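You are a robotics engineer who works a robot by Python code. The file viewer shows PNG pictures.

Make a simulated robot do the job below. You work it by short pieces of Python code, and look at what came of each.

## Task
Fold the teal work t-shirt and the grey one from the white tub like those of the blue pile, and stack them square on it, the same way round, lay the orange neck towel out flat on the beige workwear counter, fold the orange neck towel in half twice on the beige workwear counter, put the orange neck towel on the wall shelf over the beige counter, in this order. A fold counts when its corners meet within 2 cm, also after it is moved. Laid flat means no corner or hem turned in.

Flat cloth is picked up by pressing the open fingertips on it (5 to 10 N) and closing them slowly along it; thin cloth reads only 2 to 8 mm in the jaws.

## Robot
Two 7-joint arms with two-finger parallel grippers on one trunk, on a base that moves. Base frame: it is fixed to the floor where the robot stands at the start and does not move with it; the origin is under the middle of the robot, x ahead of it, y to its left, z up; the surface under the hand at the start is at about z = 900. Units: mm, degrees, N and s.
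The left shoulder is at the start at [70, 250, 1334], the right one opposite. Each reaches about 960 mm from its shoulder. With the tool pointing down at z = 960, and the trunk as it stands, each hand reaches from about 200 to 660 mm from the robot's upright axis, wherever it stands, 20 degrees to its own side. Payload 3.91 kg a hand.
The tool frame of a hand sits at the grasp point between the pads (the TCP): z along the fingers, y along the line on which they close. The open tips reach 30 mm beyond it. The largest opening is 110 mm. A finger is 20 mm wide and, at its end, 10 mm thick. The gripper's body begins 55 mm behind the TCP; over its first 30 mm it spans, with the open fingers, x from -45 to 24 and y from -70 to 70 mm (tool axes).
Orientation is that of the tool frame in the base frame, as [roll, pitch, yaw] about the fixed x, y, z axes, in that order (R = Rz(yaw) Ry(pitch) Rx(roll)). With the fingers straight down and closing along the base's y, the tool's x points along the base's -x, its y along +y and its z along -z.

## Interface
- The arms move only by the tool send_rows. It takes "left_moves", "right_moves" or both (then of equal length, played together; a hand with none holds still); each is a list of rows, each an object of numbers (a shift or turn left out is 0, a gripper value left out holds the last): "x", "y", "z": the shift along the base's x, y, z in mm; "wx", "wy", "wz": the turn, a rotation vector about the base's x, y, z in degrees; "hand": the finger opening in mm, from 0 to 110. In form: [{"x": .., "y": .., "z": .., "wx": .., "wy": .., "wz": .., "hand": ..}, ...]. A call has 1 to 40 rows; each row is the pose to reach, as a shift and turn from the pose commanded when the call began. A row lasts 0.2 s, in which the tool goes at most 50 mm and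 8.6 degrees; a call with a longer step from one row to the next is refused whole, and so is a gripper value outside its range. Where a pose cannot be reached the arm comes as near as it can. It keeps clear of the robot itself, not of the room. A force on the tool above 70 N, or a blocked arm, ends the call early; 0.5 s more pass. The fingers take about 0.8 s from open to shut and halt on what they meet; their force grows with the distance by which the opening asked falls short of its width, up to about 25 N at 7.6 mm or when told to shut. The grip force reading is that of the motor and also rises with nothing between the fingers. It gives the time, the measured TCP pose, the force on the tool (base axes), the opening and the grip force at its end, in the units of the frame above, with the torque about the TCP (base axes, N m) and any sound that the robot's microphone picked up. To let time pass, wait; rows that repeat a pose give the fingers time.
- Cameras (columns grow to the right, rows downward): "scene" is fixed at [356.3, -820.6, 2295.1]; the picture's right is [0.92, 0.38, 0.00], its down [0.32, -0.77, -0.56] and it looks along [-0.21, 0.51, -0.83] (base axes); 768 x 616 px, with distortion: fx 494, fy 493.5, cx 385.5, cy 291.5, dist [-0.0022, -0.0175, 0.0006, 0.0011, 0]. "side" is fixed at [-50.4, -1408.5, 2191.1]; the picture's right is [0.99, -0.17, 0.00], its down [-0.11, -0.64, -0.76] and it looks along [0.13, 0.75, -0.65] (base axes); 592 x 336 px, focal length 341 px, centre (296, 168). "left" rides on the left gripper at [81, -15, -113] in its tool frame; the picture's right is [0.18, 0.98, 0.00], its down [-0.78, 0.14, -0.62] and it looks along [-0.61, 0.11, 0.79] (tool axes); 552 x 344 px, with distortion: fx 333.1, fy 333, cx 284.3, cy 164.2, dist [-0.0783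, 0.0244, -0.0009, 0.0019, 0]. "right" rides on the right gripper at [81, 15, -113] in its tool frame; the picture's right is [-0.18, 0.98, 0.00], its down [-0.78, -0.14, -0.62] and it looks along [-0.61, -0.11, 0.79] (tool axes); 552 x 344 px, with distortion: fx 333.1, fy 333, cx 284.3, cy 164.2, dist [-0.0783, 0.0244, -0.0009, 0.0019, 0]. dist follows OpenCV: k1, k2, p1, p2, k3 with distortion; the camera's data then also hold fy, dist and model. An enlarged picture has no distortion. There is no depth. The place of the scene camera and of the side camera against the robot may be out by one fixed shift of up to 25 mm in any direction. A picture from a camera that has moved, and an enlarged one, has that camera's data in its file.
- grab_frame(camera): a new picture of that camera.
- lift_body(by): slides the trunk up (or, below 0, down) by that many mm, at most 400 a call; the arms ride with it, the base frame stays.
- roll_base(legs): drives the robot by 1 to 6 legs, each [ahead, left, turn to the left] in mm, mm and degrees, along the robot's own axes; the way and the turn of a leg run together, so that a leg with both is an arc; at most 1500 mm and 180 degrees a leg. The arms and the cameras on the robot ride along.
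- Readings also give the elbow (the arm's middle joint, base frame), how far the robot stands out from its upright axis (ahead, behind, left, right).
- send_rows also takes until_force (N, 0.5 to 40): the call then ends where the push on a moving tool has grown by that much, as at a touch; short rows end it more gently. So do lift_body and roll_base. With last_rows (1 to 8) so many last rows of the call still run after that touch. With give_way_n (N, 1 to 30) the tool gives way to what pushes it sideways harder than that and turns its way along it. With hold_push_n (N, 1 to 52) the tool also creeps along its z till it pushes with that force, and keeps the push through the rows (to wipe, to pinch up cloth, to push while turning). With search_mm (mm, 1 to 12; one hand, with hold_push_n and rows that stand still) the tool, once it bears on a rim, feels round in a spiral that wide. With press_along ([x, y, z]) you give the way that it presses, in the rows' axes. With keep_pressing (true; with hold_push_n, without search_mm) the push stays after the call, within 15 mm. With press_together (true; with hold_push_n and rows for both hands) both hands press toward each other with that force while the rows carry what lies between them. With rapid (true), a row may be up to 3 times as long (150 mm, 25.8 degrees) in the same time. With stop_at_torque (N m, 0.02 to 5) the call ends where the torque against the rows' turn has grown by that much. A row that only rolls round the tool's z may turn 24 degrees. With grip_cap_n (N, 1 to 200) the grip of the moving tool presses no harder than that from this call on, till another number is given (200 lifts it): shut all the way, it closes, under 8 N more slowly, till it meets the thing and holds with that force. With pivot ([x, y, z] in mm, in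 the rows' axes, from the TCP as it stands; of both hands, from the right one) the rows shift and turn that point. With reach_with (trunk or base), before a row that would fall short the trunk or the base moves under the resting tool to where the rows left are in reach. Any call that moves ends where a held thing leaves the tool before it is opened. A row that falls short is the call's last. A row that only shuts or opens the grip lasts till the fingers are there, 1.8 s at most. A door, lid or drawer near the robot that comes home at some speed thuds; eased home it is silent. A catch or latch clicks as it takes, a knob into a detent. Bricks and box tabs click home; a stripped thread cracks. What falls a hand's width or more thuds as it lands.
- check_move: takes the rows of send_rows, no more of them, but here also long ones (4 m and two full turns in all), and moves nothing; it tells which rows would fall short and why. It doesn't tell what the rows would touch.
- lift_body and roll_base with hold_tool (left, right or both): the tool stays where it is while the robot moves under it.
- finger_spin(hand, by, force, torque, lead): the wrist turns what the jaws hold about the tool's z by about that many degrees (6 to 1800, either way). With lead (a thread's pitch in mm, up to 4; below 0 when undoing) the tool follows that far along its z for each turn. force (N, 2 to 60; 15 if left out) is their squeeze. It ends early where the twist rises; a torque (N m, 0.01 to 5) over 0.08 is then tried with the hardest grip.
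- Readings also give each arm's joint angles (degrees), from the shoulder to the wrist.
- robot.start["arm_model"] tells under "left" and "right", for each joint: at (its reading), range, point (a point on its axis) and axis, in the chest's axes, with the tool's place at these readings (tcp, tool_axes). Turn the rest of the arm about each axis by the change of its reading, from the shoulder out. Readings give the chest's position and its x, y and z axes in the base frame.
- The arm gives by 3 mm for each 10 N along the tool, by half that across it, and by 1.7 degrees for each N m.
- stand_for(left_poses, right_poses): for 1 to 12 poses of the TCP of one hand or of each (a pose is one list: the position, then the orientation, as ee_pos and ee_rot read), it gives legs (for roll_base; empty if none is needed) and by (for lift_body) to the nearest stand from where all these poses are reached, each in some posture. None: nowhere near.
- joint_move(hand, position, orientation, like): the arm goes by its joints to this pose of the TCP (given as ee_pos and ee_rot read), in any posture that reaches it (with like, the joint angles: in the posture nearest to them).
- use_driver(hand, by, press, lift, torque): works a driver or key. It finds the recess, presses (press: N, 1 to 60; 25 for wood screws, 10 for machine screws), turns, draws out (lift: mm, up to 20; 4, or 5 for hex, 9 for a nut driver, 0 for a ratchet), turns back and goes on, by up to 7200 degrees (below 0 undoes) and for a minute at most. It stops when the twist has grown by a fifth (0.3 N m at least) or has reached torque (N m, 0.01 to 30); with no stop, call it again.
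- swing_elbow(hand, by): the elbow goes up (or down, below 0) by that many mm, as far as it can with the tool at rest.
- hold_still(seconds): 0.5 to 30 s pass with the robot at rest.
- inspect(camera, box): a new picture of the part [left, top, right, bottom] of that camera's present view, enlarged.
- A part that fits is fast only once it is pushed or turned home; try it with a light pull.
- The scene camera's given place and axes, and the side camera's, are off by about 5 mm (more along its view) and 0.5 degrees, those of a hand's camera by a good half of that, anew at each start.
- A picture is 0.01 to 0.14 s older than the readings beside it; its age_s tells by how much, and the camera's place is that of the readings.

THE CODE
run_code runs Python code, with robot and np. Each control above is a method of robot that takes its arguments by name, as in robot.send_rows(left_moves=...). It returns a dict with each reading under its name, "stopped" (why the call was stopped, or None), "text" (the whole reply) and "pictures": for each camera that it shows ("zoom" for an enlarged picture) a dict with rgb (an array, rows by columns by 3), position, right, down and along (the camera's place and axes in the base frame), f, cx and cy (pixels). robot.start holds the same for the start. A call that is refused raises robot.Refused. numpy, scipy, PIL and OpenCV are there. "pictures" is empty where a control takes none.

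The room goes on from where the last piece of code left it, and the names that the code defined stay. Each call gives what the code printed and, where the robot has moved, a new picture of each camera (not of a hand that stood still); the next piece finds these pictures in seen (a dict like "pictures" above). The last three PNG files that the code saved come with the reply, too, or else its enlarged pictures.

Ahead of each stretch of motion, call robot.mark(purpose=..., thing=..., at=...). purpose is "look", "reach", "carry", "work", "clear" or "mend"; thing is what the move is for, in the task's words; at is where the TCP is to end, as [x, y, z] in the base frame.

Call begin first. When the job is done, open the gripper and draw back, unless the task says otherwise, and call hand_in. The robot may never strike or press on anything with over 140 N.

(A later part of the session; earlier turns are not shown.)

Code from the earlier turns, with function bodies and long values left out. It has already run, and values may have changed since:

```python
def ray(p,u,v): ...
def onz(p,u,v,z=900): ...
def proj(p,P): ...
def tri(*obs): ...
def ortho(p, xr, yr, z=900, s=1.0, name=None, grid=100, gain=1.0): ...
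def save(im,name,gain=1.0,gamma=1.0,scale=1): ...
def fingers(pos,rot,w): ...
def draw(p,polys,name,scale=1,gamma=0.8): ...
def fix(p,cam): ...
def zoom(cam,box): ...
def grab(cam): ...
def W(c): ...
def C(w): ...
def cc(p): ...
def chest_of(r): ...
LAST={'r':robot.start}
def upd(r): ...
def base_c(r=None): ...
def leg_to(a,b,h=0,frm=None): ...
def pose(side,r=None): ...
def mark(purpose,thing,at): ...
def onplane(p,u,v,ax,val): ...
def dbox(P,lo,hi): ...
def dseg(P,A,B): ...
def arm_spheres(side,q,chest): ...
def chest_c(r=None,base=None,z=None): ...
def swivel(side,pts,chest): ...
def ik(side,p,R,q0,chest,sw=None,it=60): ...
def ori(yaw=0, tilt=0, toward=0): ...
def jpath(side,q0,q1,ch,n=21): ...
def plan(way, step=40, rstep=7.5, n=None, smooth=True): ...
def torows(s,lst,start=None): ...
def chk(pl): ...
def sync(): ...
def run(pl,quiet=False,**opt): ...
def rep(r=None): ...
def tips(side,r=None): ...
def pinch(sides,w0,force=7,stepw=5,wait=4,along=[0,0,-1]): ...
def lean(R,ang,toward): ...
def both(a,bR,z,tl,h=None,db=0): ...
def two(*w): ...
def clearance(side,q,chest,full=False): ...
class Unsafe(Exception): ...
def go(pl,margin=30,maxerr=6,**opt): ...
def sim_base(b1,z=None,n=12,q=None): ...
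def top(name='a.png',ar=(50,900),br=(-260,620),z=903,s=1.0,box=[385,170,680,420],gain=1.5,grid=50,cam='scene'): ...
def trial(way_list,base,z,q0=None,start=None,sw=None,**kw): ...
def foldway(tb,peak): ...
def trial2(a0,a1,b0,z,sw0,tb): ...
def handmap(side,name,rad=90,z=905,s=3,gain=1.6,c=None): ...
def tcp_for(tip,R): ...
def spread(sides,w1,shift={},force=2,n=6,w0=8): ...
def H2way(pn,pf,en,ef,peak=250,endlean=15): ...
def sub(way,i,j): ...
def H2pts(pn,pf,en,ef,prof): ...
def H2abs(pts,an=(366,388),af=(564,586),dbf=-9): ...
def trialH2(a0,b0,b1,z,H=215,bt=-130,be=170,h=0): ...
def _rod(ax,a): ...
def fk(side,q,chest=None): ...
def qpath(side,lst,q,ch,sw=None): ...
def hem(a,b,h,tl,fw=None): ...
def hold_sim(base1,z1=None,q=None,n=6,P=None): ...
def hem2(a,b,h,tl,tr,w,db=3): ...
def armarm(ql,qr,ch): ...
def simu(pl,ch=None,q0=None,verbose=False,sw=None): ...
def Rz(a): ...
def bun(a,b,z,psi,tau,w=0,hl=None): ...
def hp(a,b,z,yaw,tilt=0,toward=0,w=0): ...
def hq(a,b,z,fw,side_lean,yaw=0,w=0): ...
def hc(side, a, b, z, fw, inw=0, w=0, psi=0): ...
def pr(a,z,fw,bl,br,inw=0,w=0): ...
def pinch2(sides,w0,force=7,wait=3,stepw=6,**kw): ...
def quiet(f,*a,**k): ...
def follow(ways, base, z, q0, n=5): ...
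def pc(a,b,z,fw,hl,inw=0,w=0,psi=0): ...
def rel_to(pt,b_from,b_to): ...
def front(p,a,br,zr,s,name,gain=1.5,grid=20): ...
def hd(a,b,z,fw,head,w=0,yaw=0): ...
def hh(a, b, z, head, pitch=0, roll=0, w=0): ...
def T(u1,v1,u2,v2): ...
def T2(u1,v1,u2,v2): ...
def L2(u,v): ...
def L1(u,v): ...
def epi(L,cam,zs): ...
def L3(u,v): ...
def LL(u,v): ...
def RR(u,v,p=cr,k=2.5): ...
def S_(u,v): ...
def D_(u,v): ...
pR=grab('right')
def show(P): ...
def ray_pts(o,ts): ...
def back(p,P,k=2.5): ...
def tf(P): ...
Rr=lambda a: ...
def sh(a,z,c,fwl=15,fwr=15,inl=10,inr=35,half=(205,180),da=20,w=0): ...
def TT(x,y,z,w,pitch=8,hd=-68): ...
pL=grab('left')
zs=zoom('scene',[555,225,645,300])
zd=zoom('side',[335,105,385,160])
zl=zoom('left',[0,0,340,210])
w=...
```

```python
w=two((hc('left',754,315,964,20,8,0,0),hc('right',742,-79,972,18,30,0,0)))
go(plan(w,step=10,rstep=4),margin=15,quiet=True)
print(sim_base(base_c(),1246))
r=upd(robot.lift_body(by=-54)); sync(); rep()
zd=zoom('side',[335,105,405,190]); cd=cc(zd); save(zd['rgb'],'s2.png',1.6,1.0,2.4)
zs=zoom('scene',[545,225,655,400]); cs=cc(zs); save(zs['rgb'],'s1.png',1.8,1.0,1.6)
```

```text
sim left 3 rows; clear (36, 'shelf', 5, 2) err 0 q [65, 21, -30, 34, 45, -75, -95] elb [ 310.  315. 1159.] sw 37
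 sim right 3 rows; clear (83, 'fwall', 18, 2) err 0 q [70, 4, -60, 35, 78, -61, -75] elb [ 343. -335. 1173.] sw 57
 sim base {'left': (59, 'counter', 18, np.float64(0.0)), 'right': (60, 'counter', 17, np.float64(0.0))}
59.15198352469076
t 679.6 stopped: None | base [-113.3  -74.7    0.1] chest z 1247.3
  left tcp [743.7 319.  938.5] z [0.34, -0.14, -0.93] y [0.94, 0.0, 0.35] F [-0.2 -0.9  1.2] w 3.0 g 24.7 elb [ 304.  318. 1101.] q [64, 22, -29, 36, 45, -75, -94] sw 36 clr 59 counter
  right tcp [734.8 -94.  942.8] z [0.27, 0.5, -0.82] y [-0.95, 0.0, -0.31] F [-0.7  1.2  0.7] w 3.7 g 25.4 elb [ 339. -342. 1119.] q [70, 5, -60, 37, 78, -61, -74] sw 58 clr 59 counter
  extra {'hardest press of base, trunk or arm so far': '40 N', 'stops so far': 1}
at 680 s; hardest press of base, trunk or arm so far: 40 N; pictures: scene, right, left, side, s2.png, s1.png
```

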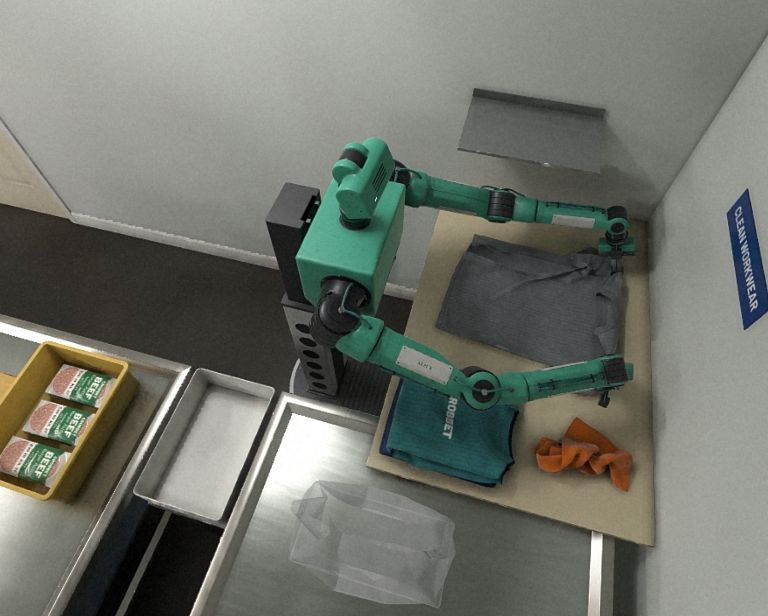

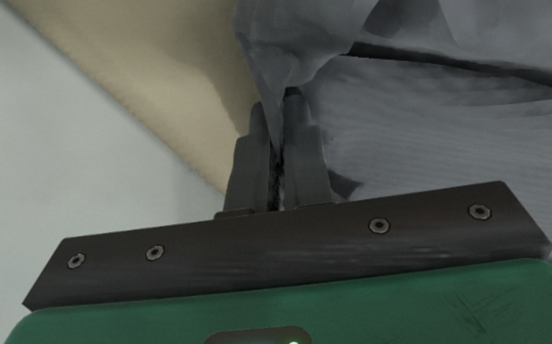

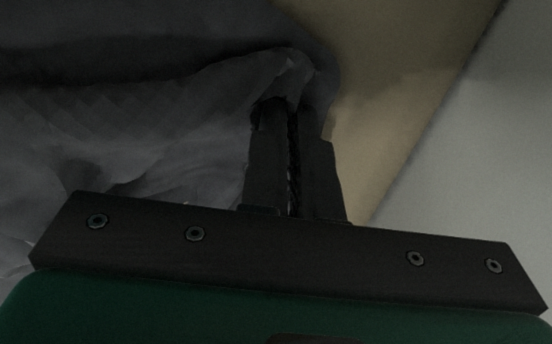

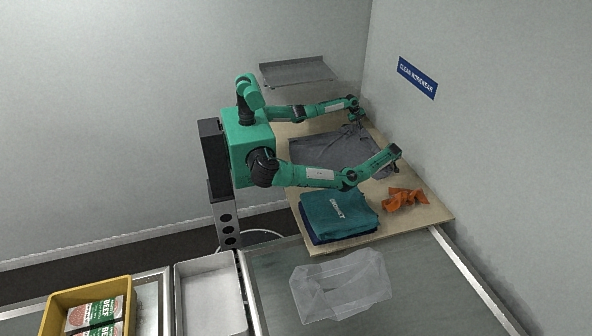

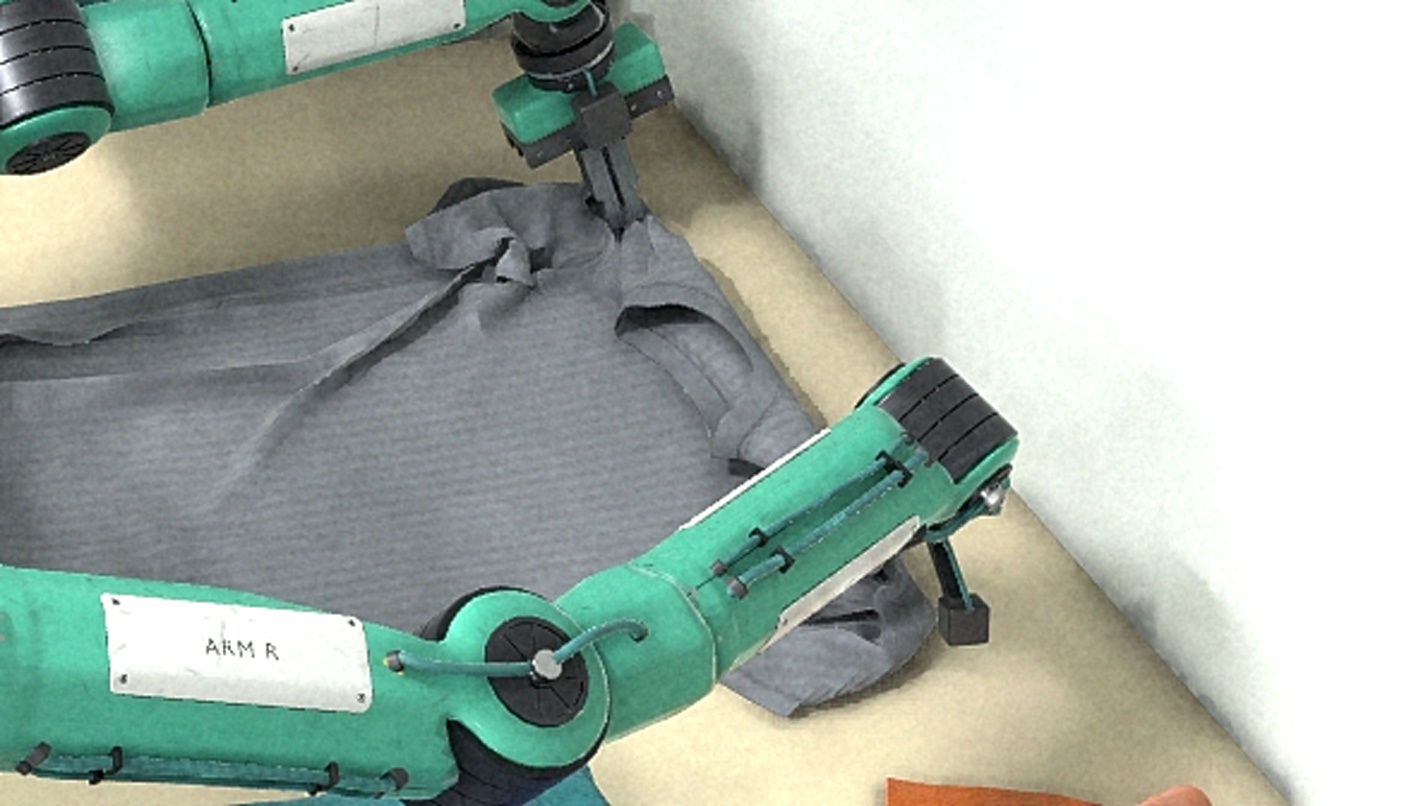

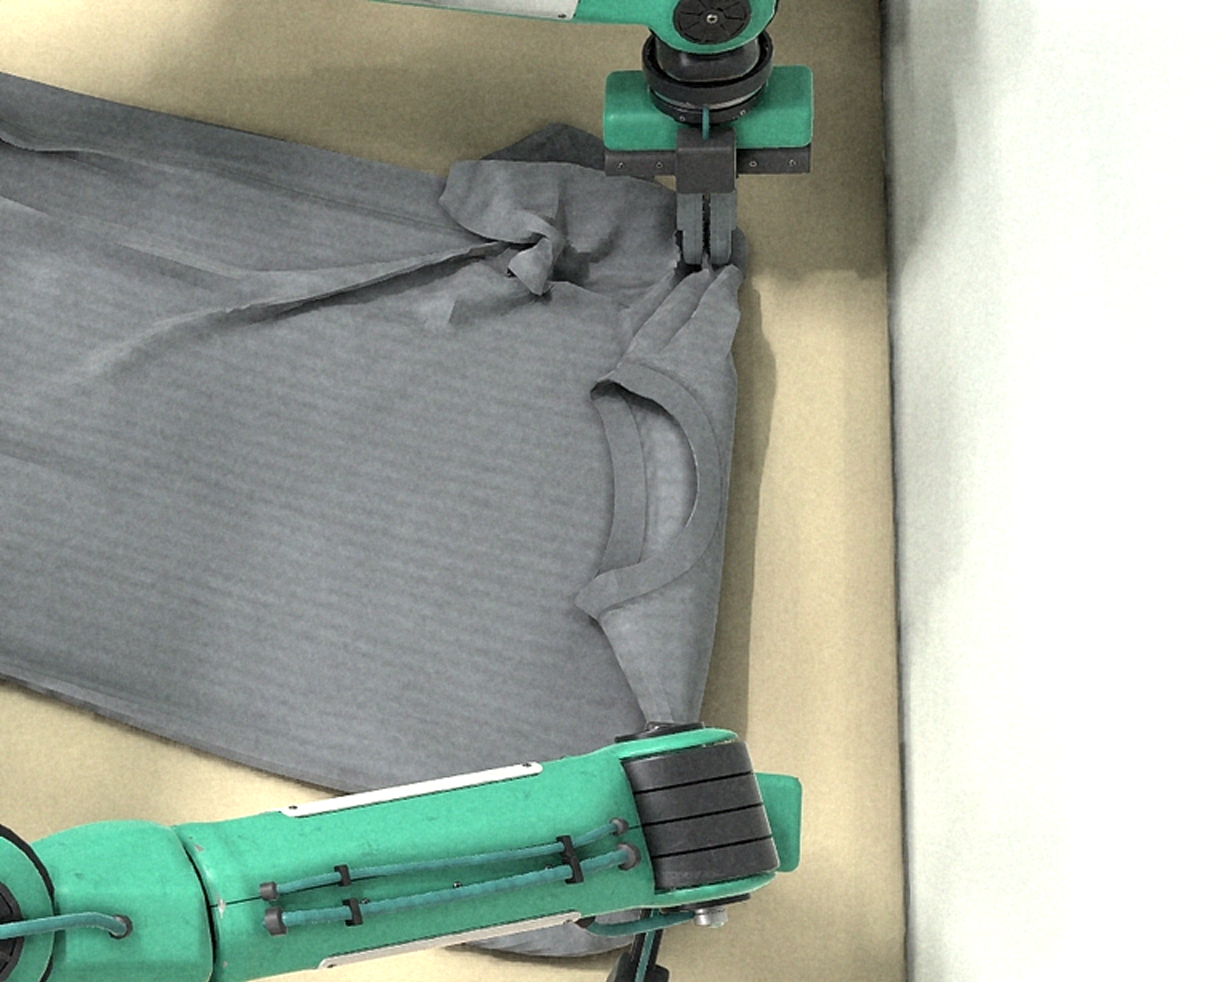

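```python
mark('clear','grey work t-shirt',(600,300,1000))
go(plan(two((hc('left',754,315,911,20,8,26,0),hc('right',742,-79,918,18,30,30,0))),n=2),margin=15,quiet=True)
w=two((hc('left',752,316,950,22,6,30,0),hc('right',742,-95,965,20,25,34,0)),(hp(640,305,985,-60,22,0,36),hp(620,-105,1000,60,20,0,36)),(hp(420,315,985,-10,15,0,40),hp(400,-90,1000,10,12,0,40)))
show(w['left'][1]); show(w['right'][1])
go(plan(w,step=40),margin=20)
top('s1.png',(100,900),(-300,500),905,1.35,[350,170,680,440])
pL=grab('left'); save(pL['rgb'],'s2.png',1.8,0.9,2.2)
pR=grab('right'); save(pR['rgb'],'s3.png',1.5,0.9,2.2)
```

```text
sim left 2 rows; clear (56, 'counter', 18, 0) err 0 q [65, 21, -29, 34, 45, -75, -95] elb [ 310.  315. 1105.] sw 36
 sim right 2 rows; clear (57, 'counter', 17, 0) err 0 q [70, 4, -60, 35, 78, -61, -75] elb [ 343. -335. 1120.] sw 58
[ 629.  305. 1013.] x [-0.5  0.9 -0.2] y [0.8 0.5 0.3] z [ 0.4  0.  -0.9]
[ 610. -105. 1028.] x [-0.5 -0.9 -0.2] y [-0.8  0.5 -0.3] z [ 0.3  0.  -0.9]
 sim left 14 rows; clear (7, 'counter', 7, 11) err 0 q [23, 43, -6, 119, 48, -114, 15] elb [ 92. 447. 982.] sw 42
 sim right 14 rows; clear (40, 'pile', 7, 13) err 0 q [61, 18, -64, 114, 56, -113, 70] elb [ 307. -427. 1070.] sw 59
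Traceback (most recent call last):
  File "code246", line 5, in <module>
    go(plan(w,step=40),margin=20)
    ~~^^^^^^^^^^^^^^^^^^^^^^^^^^^
  File "code24", line 25, in go
    if o['clear']<margin or o['err']>maxerr: raise Unsafe('not run: clearance %s, ik error %s'%(o['clear'],o['err']))
                                             ^^^^^^^^^^^^^^^^^^^^^^^^^^^^^^^^^^^^^^^^^^^^^^^^^^^^^^^^^^^^^^^^^^^^^^^^
Unsafe: not run: clearance 7, ik error 0.3196191116371718
at 682 s; hardest press of base, trunk or arm so far: 40 N; pictures: scene, right, left, side
```

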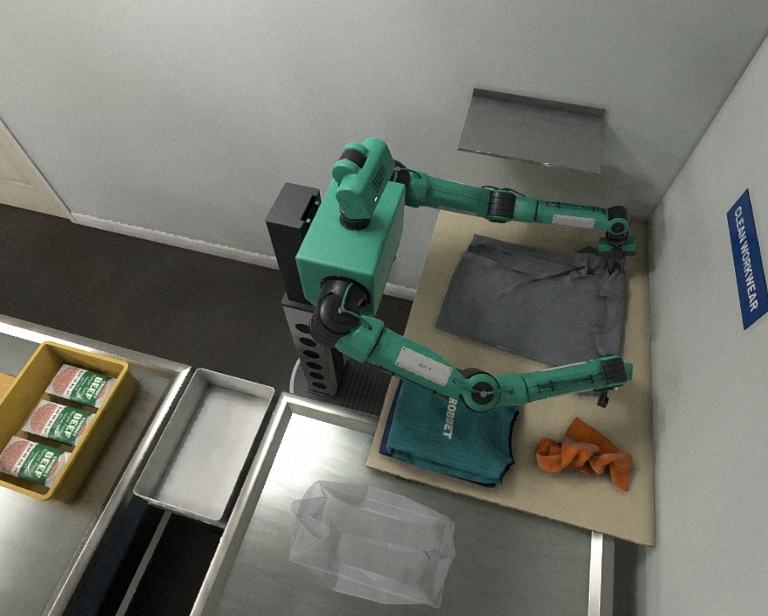

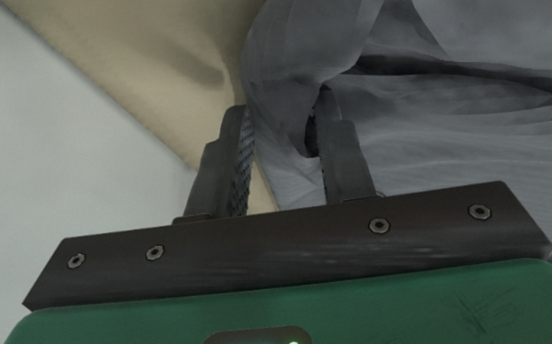

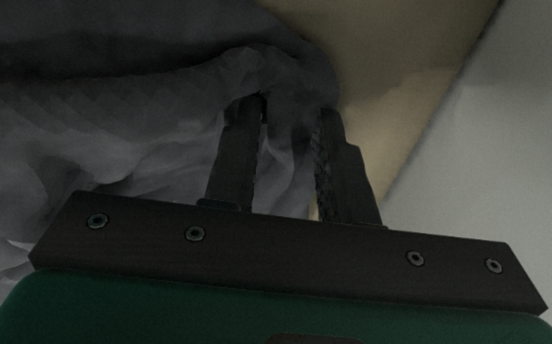

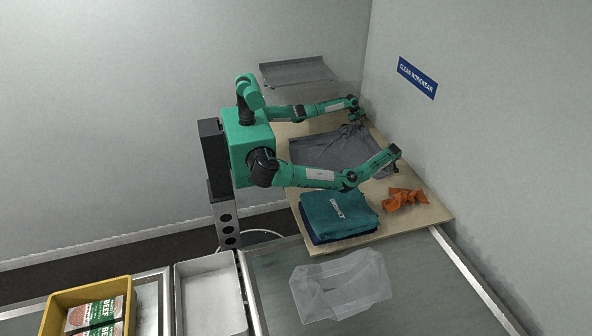

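```python
r=LAST['r']; q0={s:np.array(r[s+'_joint angles']) for s in ('left','right')}
for a0,Z in ((-200,1320),(-250,1320),(-330,1300),(-420,1300)):
    print('base',a0,Z)
    dx=a0+113
    w=two((hp(min(640+dx,500),305,975,-50,20,0,36),hp(min(620+dx,480),-100,1000,50,20,0,36)),(hp(270,305,950,0,8,0,40),hp(215,-70,950,0,5,0,40)))
    w2=two((hp(262,305,903,0,8,0,40),hp(207,-70,903,0,5,0,40)),(hp(215,335,950,0,8,0,0),hp(190,-105,950,0,5,0,0)),(hp(172,350,910,0,8,0,0),hp(172,-135,910,0,5,0,0)))
    trial([w,w2],(a0,-74,0),Z,q0=q0)
```

```text
base -200 1320
 sim left 14 rows; clear (20, 'shelf', 14, 0) err 0 q [7, 32, 1, 120, 36, -114, 16] elb [-72. 390. 987.] sw 35
 sim right 14 rows; clear (13, 'pile', 7, 13) err 0 q [44, 16, -68, 116, 45, -111, 82] elb [ 143. -414. 1043.] sw 49
 sim left 5 rows; clear (46, 'shelf', 14, 2) err 0 q [-16, 34, 15, 128, 38, -105, 11] elb [-202.  405.  999.] sw 43
 sim right 5 rows; clear (0, 'pile', 7, 0) err 0 q [37, 27, -70, 125, 41, -106, 81] elb [  94. -488. 1033.] sw 52
base -250 1320
 sim left 14 rows; clear (20, 'shelf', 14, 0) err 0 q [14, 31, -3, 112, 34, -113, 14] elb [-78. 380. 991.] sw 32
 sim right 14 rows; clear (35, 'pile', 7, 13) err 0 q [48, 16, -68, 109, 48, -107, 77] elb [ 112. -415. 1064.] sw 53
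 sim left 5 rows; clear (46, 'shelf', 14, 2) err 0 q [-6, 34, 9, 121, 37, -106, 10] elb [-199.  403.  991.] sw 40
 sim right 5 rows; clear (25, 'pile', 7, 0) err 0 q [41, 27, -69, 119, 44, -103, 77] elb [  66. -486. 1050.] sw 55
base -330 1300
 sim left 14 rows; clear (32, 'shelf', 14, 4) err 0 q [27, 28, -7, 98, 31, -113, 11] elb [-83. 362. 994.] sw 29
 sim right 14 rows; clear (65, 'pile', 7, 13) err 0 q [54, 14, -65, 97, 51, -105, 69] elb [  61. -403. 1077.] sw 55
 sim left 5 rows; clear (46, 'shelf', 14, 2) err 0 q [9, 33, 3, 111, 35, -109, 9] elb [-192.  397.  973.] sw 35
 sim right 5 rows; clear (30, 'pile', 18, 4) err 0 q [48, 24, -66, 108, 49, -102, 70] elb [  18. -472. 1055.] sw 57
base -420 1300
 sim left 14 rows; clear (32, 'shelf', 14, 4) err 0 q [40, 24, -12, 79, 28, -107, 7] elb [-103.  337. 1030.] sw 27
 sim right 14 rows; clear (70, 'pile', 19, 0) err 0 q [59, 10, -64, 80, 52, -99, 58] elb [  -5. -375. 1105.] sw 56
 sim left 5 rows; clear (46, 'shelf', 14, 2) err 0 q [23, 31, -4, 95, 32, -107, 6] elb [-201.  380.  990.] sw 32
 sim right 5 rows; clear (30, 'pile', 18, 4) err 0 q [53, 20, -64, 92, 51, -98, 60] elb [ -43. -445. 1076.] sw 58
at 682 s; hardest press of base, trunk or arm so far: 40 N; pictures: none, as the robot has not moved
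```

```python
r=upd(robot.lift_body(by=56)); sync()
mark('reach','grey work t-shirt',(275,300,1000))
print(sim_base((-400,-74,0)))
r=upd(robot.roll_base(legs=[leg_to(-400,-74,0)])); sync()
w=two((hp(370,312,972,-45,14,0,36),hp(340,-80,985,45,12,0,36)),(hp(275,305,965,0,8,0,40),hp(222,-70,970,0,5,0,40)))
go(plan(w,step=40),margin=20)
top('s1.png',(100,900),(-300,500),905,1.35,[350,170,680,440])
pL=grab('left'); cL=cc(pL); save(pL['rgb'],'s2.png',1.6,0.9,2.2)
pR=grab('right'); cR=cc(pR); save(pR['rgb'],'s3.png',1.3,0.9,2.2)
```

```text
sim base {'left': (35, 'shelf', 5, np.float64(0.18)), 'right': (59, 'pile', 19, np.float64(0.82))}
34.767104819855035
 sim left 14 rows; clear (27, 'shelf', 14, 7) err 0 q [38, 27, -13, 85, 31, -109, 9] elb [ -89.  353. 1029.] sw 29
 sim right 14 rows; clear (65, 'pile', 19, 0) err 0 q [61, 12, -66, 86, 55, -101, 63] elb [  28. -389. 1116.] sw 59
t 689.1 stopped: None | base [-395.8  -78.4    0.3] chest z 1302.8
  left tcp [269.3 304.6 995.2] z [0.14, -0.0, -0.99] y [0.0, 1.0, -0.0] F [-0.5  1.1  0.6] w 40.0 g 0.0 elb [ -93.  350. 1028.] q [37, 26, -12, 86, 31, -110, 9] sw 29 clr 30 shelf
  right tcp [218.5 -69.8 999.8] z [0.09, -0.0, -1.0] y [0.0, 1.0, -0.0] F [-0.5 -0.   0.4] w 39.6 g 0.1 elb [  24. -390. 1115.] q [60, 12, -66, 86, 54, -101, 64] sw 58 clr 117 pile
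  extra {'hardest press of base, trunk or arm so far': '40 N', 'stops so far': 1}
at 689 s; hardest press of base, trunk or arm so far: 40 N; pictures: scene, right, left, side, s1.png, s2.png, s3.png
```

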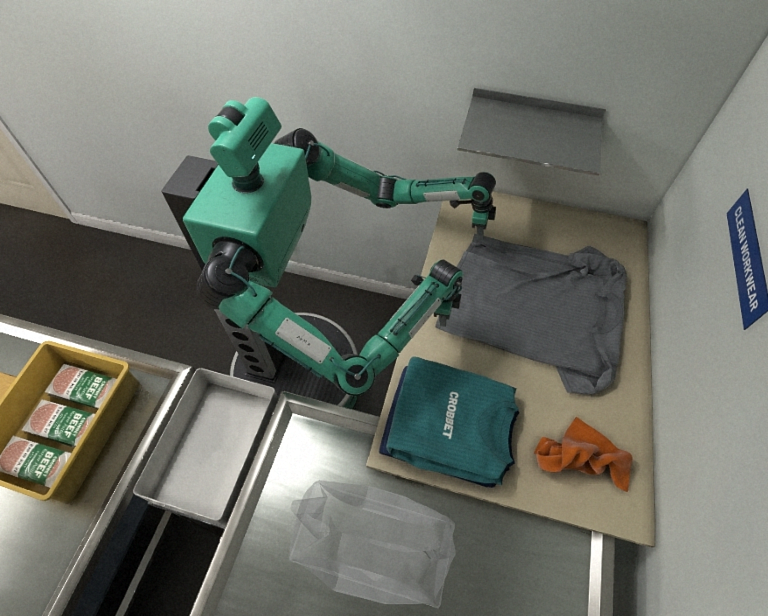

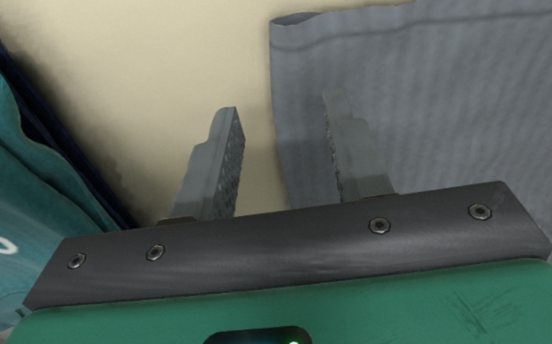

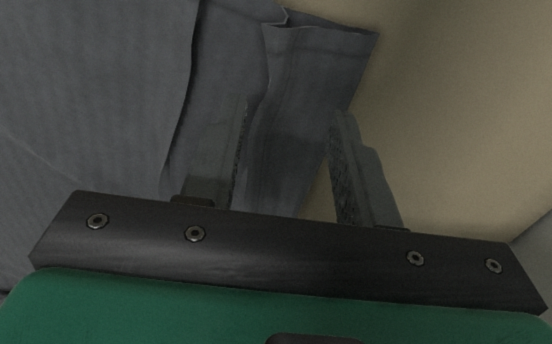

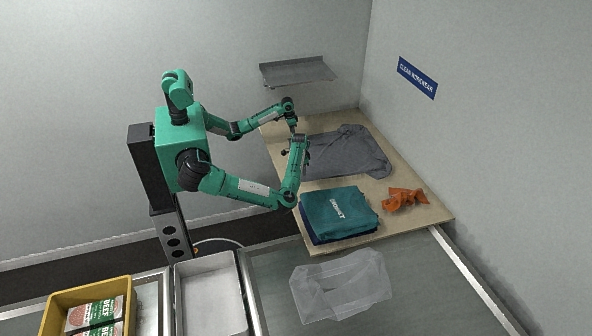

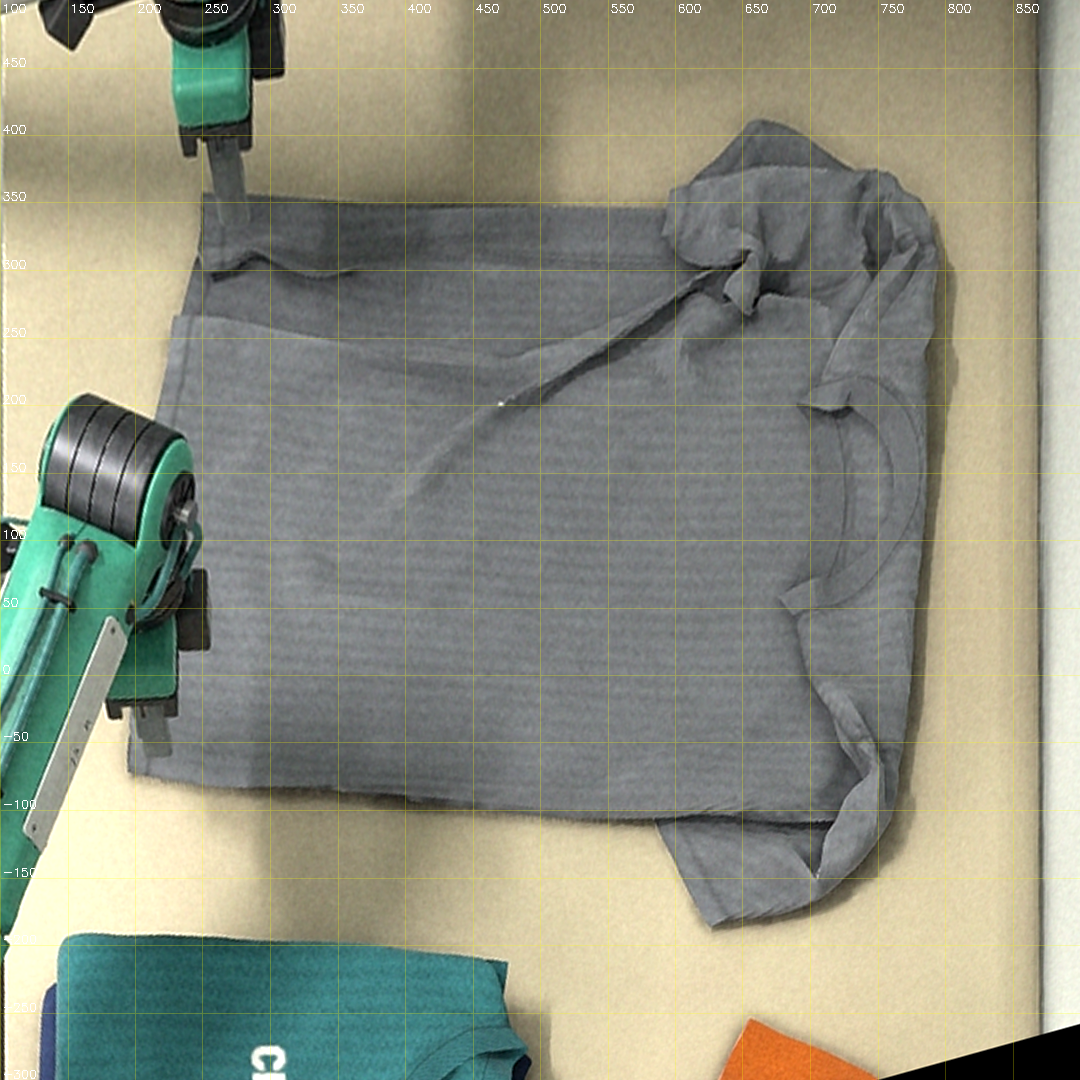

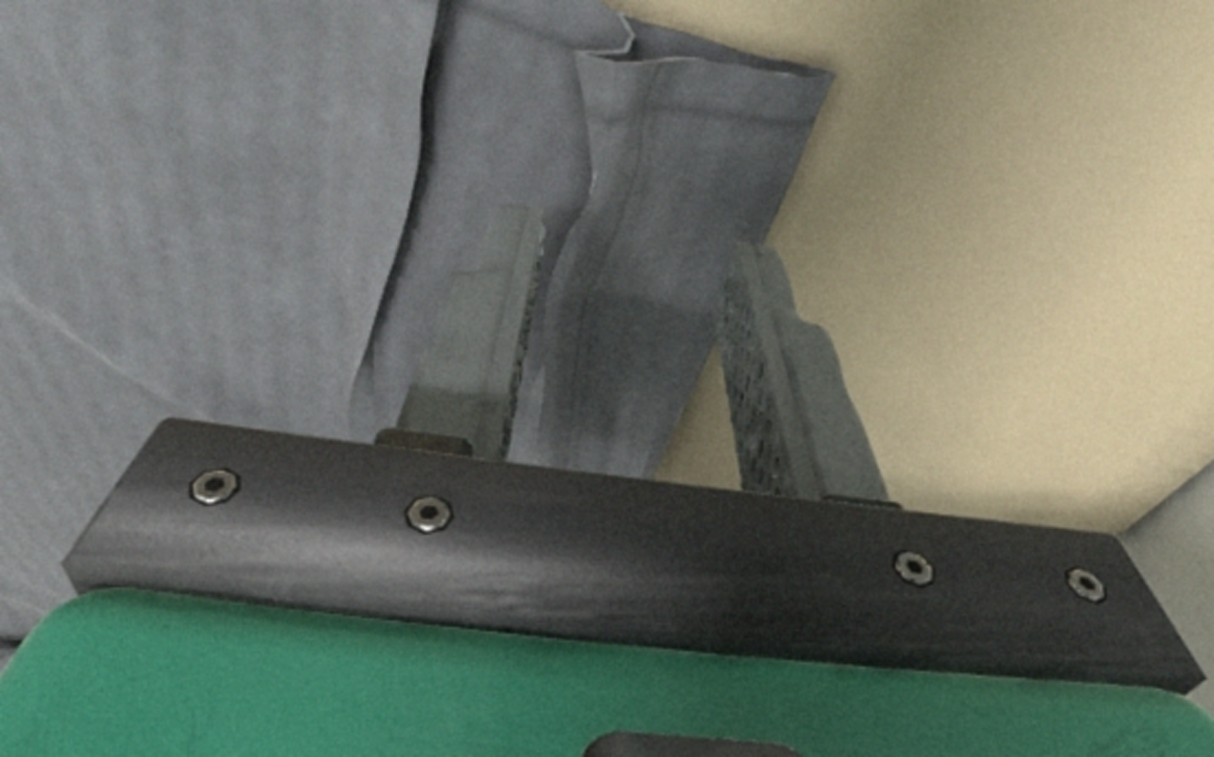

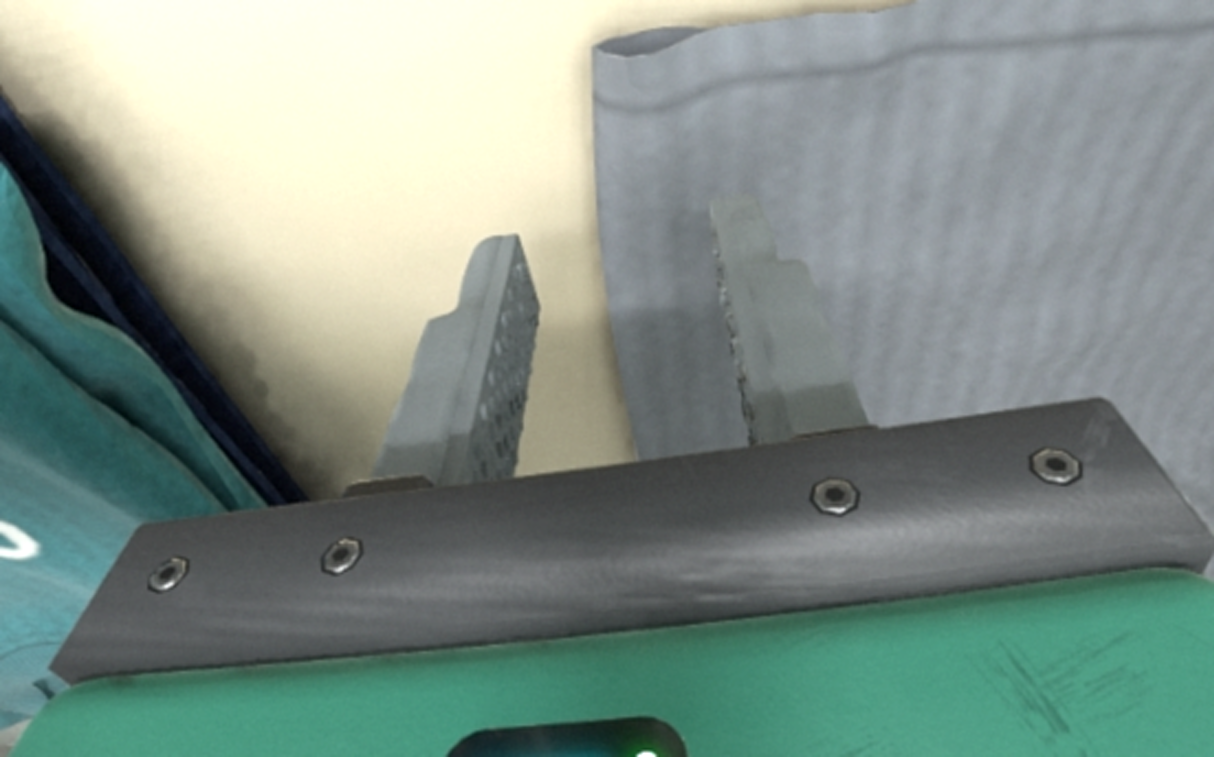

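```python
zr=zoom('right',[255,0,375,100]); cr=cc(zr); save(zr['rgb'],'s1.png',1.5,1.0,2.4)
handmap('left','s2.png',rad=80,z=904,s=5,gain=2.2,c=(280,300))
zs=zoom('scene',[425,305,535,365]); cs=cc(zs); save(zs['rgb'],'s3.png',1.7,1.0,1.7)
print(onz(cR,594/2.2,46/2.2,903),onz(cL,833/2.2,73/2.2,903),onz(cL,645/2.2,60/2.2,907),onz(cL,577/2.2,52/2.2,907))
```

```text
left tips [273.4 304.6 965.5]
[198.  -74.5 903. ] [248.6 356.1 903. ] [253.2 305.5 907. ] [254.3 287.7 907. ]
at 689 s; hardest press of base, trunk or arm so far: 40 N; pictures: s1.png, s2.png, s3.png
```

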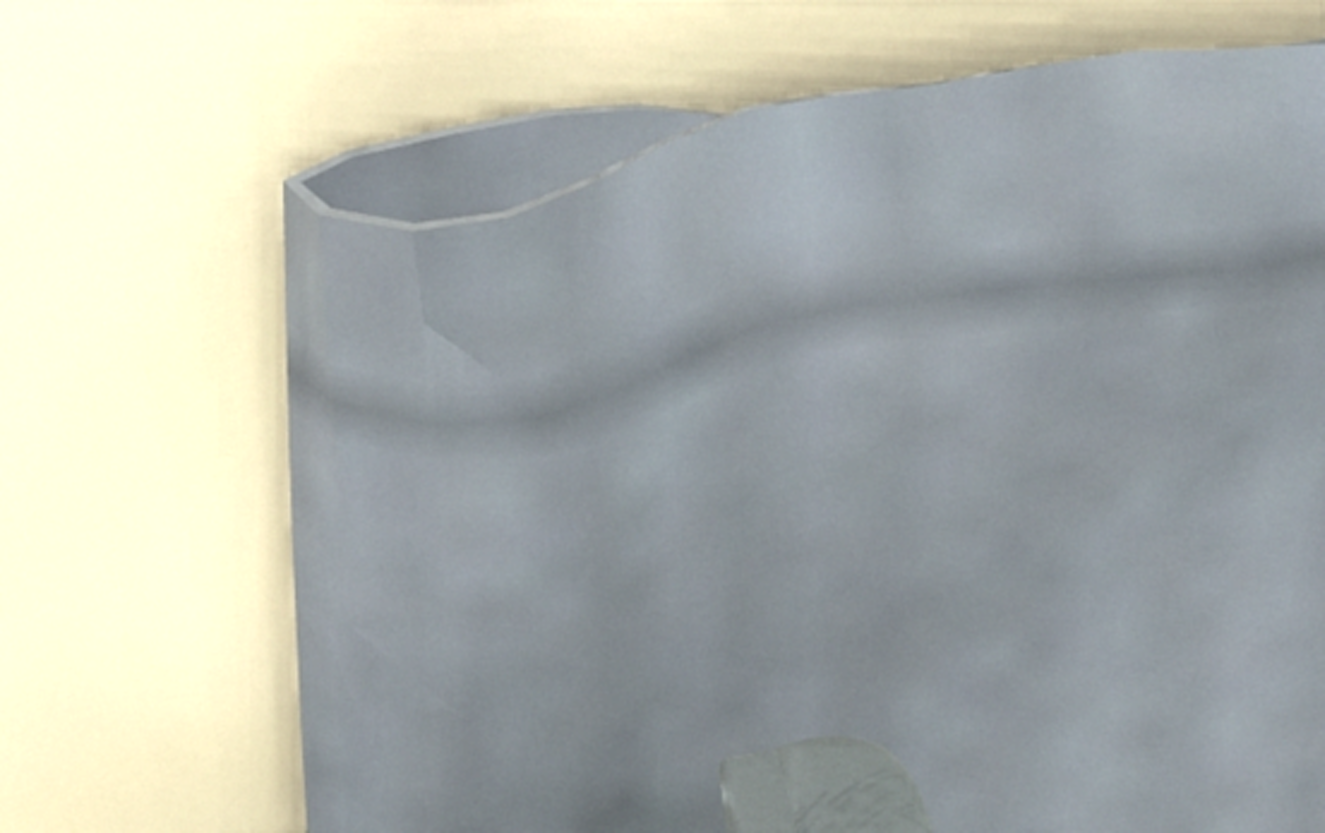

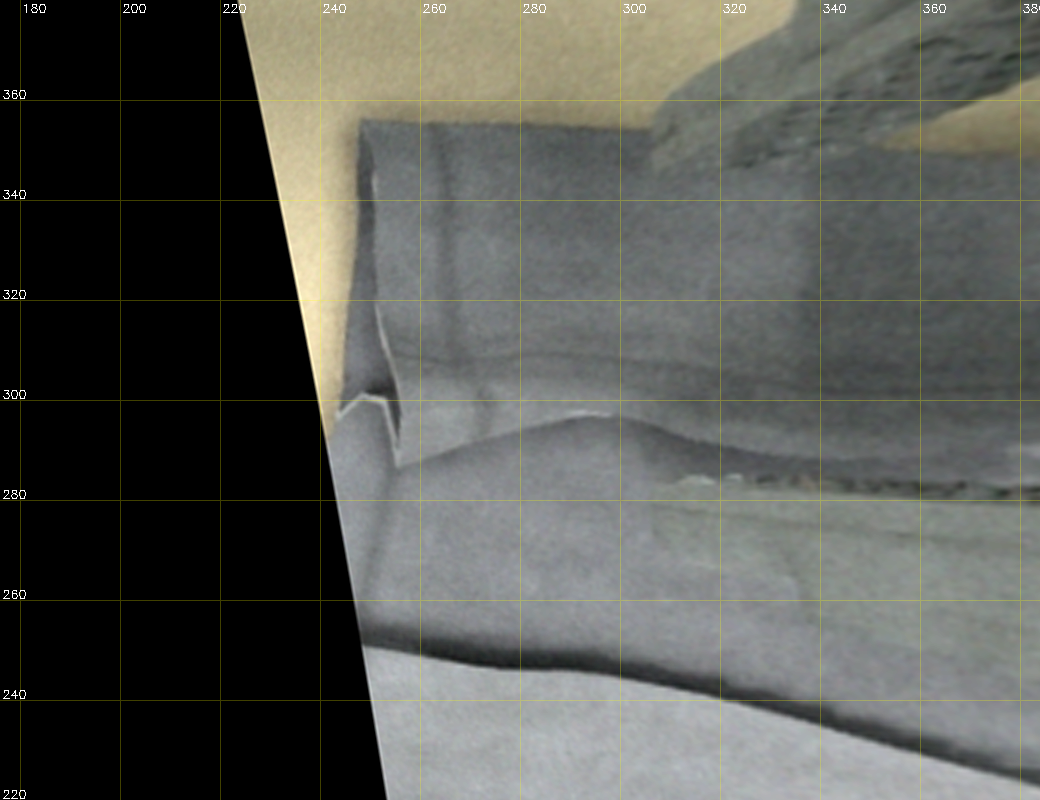

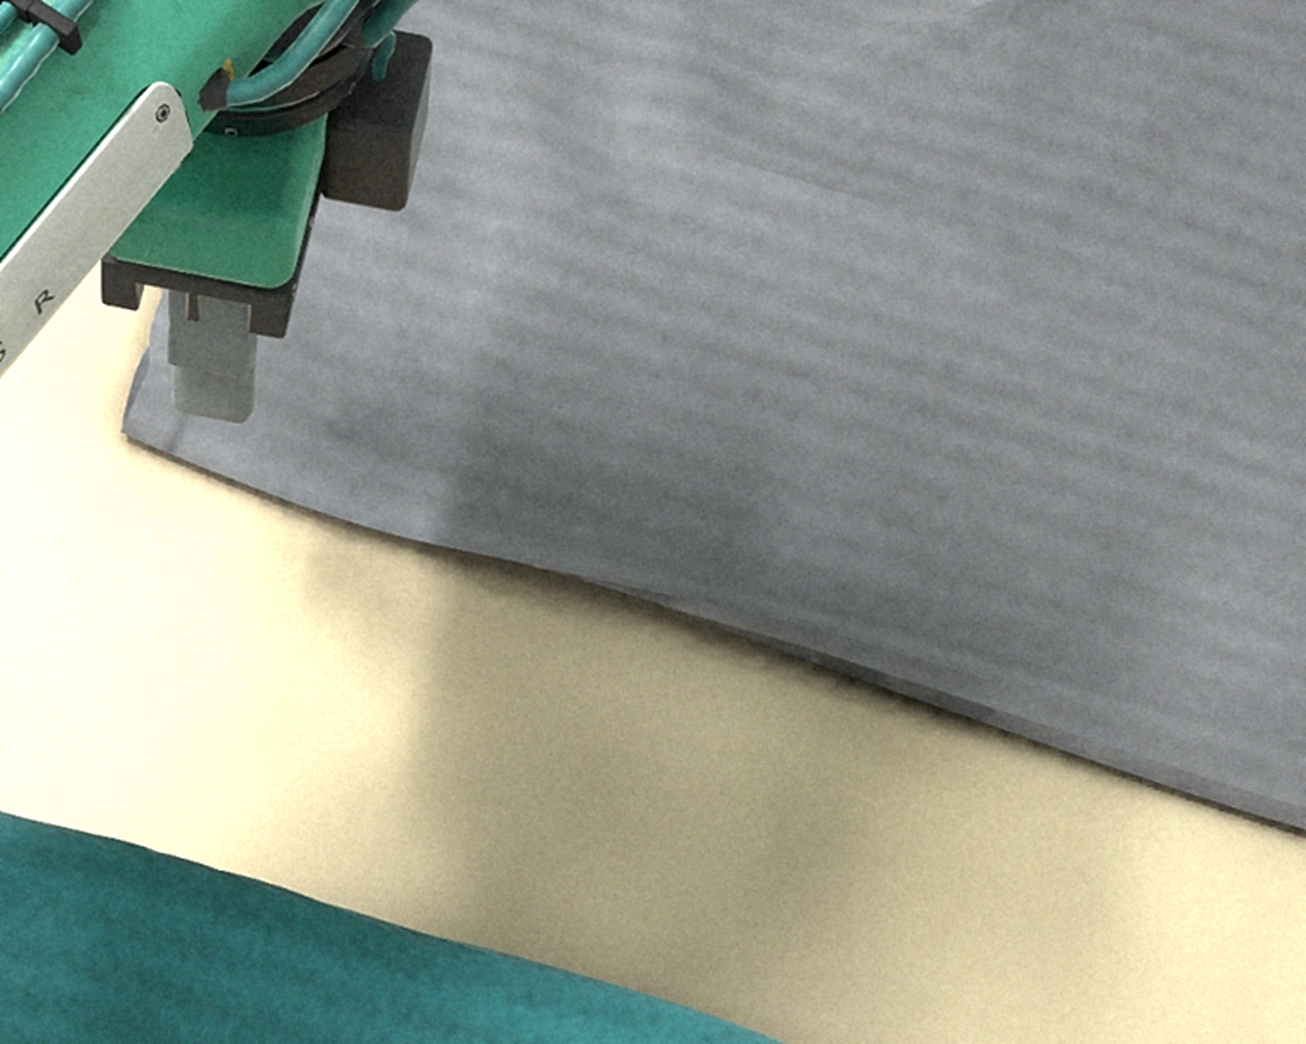

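```python
import inspect as _i
rep()
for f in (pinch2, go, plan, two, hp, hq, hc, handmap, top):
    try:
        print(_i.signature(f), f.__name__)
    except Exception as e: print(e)
top('s1.png',(100,900),(-300,500),905,1.35,[350,170,680,440])
save(grab('left')['rgb'],'l.png',scale=2)
save(grab('right')['rgb'],'r.png',scale=2)
```

```text
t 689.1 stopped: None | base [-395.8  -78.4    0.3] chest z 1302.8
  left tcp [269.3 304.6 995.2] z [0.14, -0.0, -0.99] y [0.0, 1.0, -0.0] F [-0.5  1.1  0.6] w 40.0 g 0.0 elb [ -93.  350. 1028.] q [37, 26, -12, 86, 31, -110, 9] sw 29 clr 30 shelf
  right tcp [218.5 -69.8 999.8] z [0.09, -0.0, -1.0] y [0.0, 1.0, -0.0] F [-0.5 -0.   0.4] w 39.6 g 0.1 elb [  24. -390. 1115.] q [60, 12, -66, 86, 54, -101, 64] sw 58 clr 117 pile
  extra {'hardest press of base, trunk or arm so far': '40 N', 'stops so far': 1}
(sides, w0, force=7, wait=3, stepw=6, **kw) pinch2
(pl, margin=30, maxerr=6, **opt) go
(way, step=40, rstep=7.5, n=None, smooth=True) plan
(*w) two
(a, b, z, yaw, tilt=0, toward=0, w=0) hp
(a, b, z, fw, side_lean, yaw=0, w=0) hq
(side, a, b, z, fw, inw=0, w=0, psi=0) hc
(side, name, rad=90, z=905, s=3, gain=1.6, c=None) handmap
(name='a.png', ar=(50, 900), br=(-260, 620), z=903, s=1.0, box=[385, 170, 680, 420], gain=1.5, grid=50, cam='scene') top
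at 689 s; hardest press of base, trunk or arm so far: 40 N; pictures: s1.png, l.png, r.png
```

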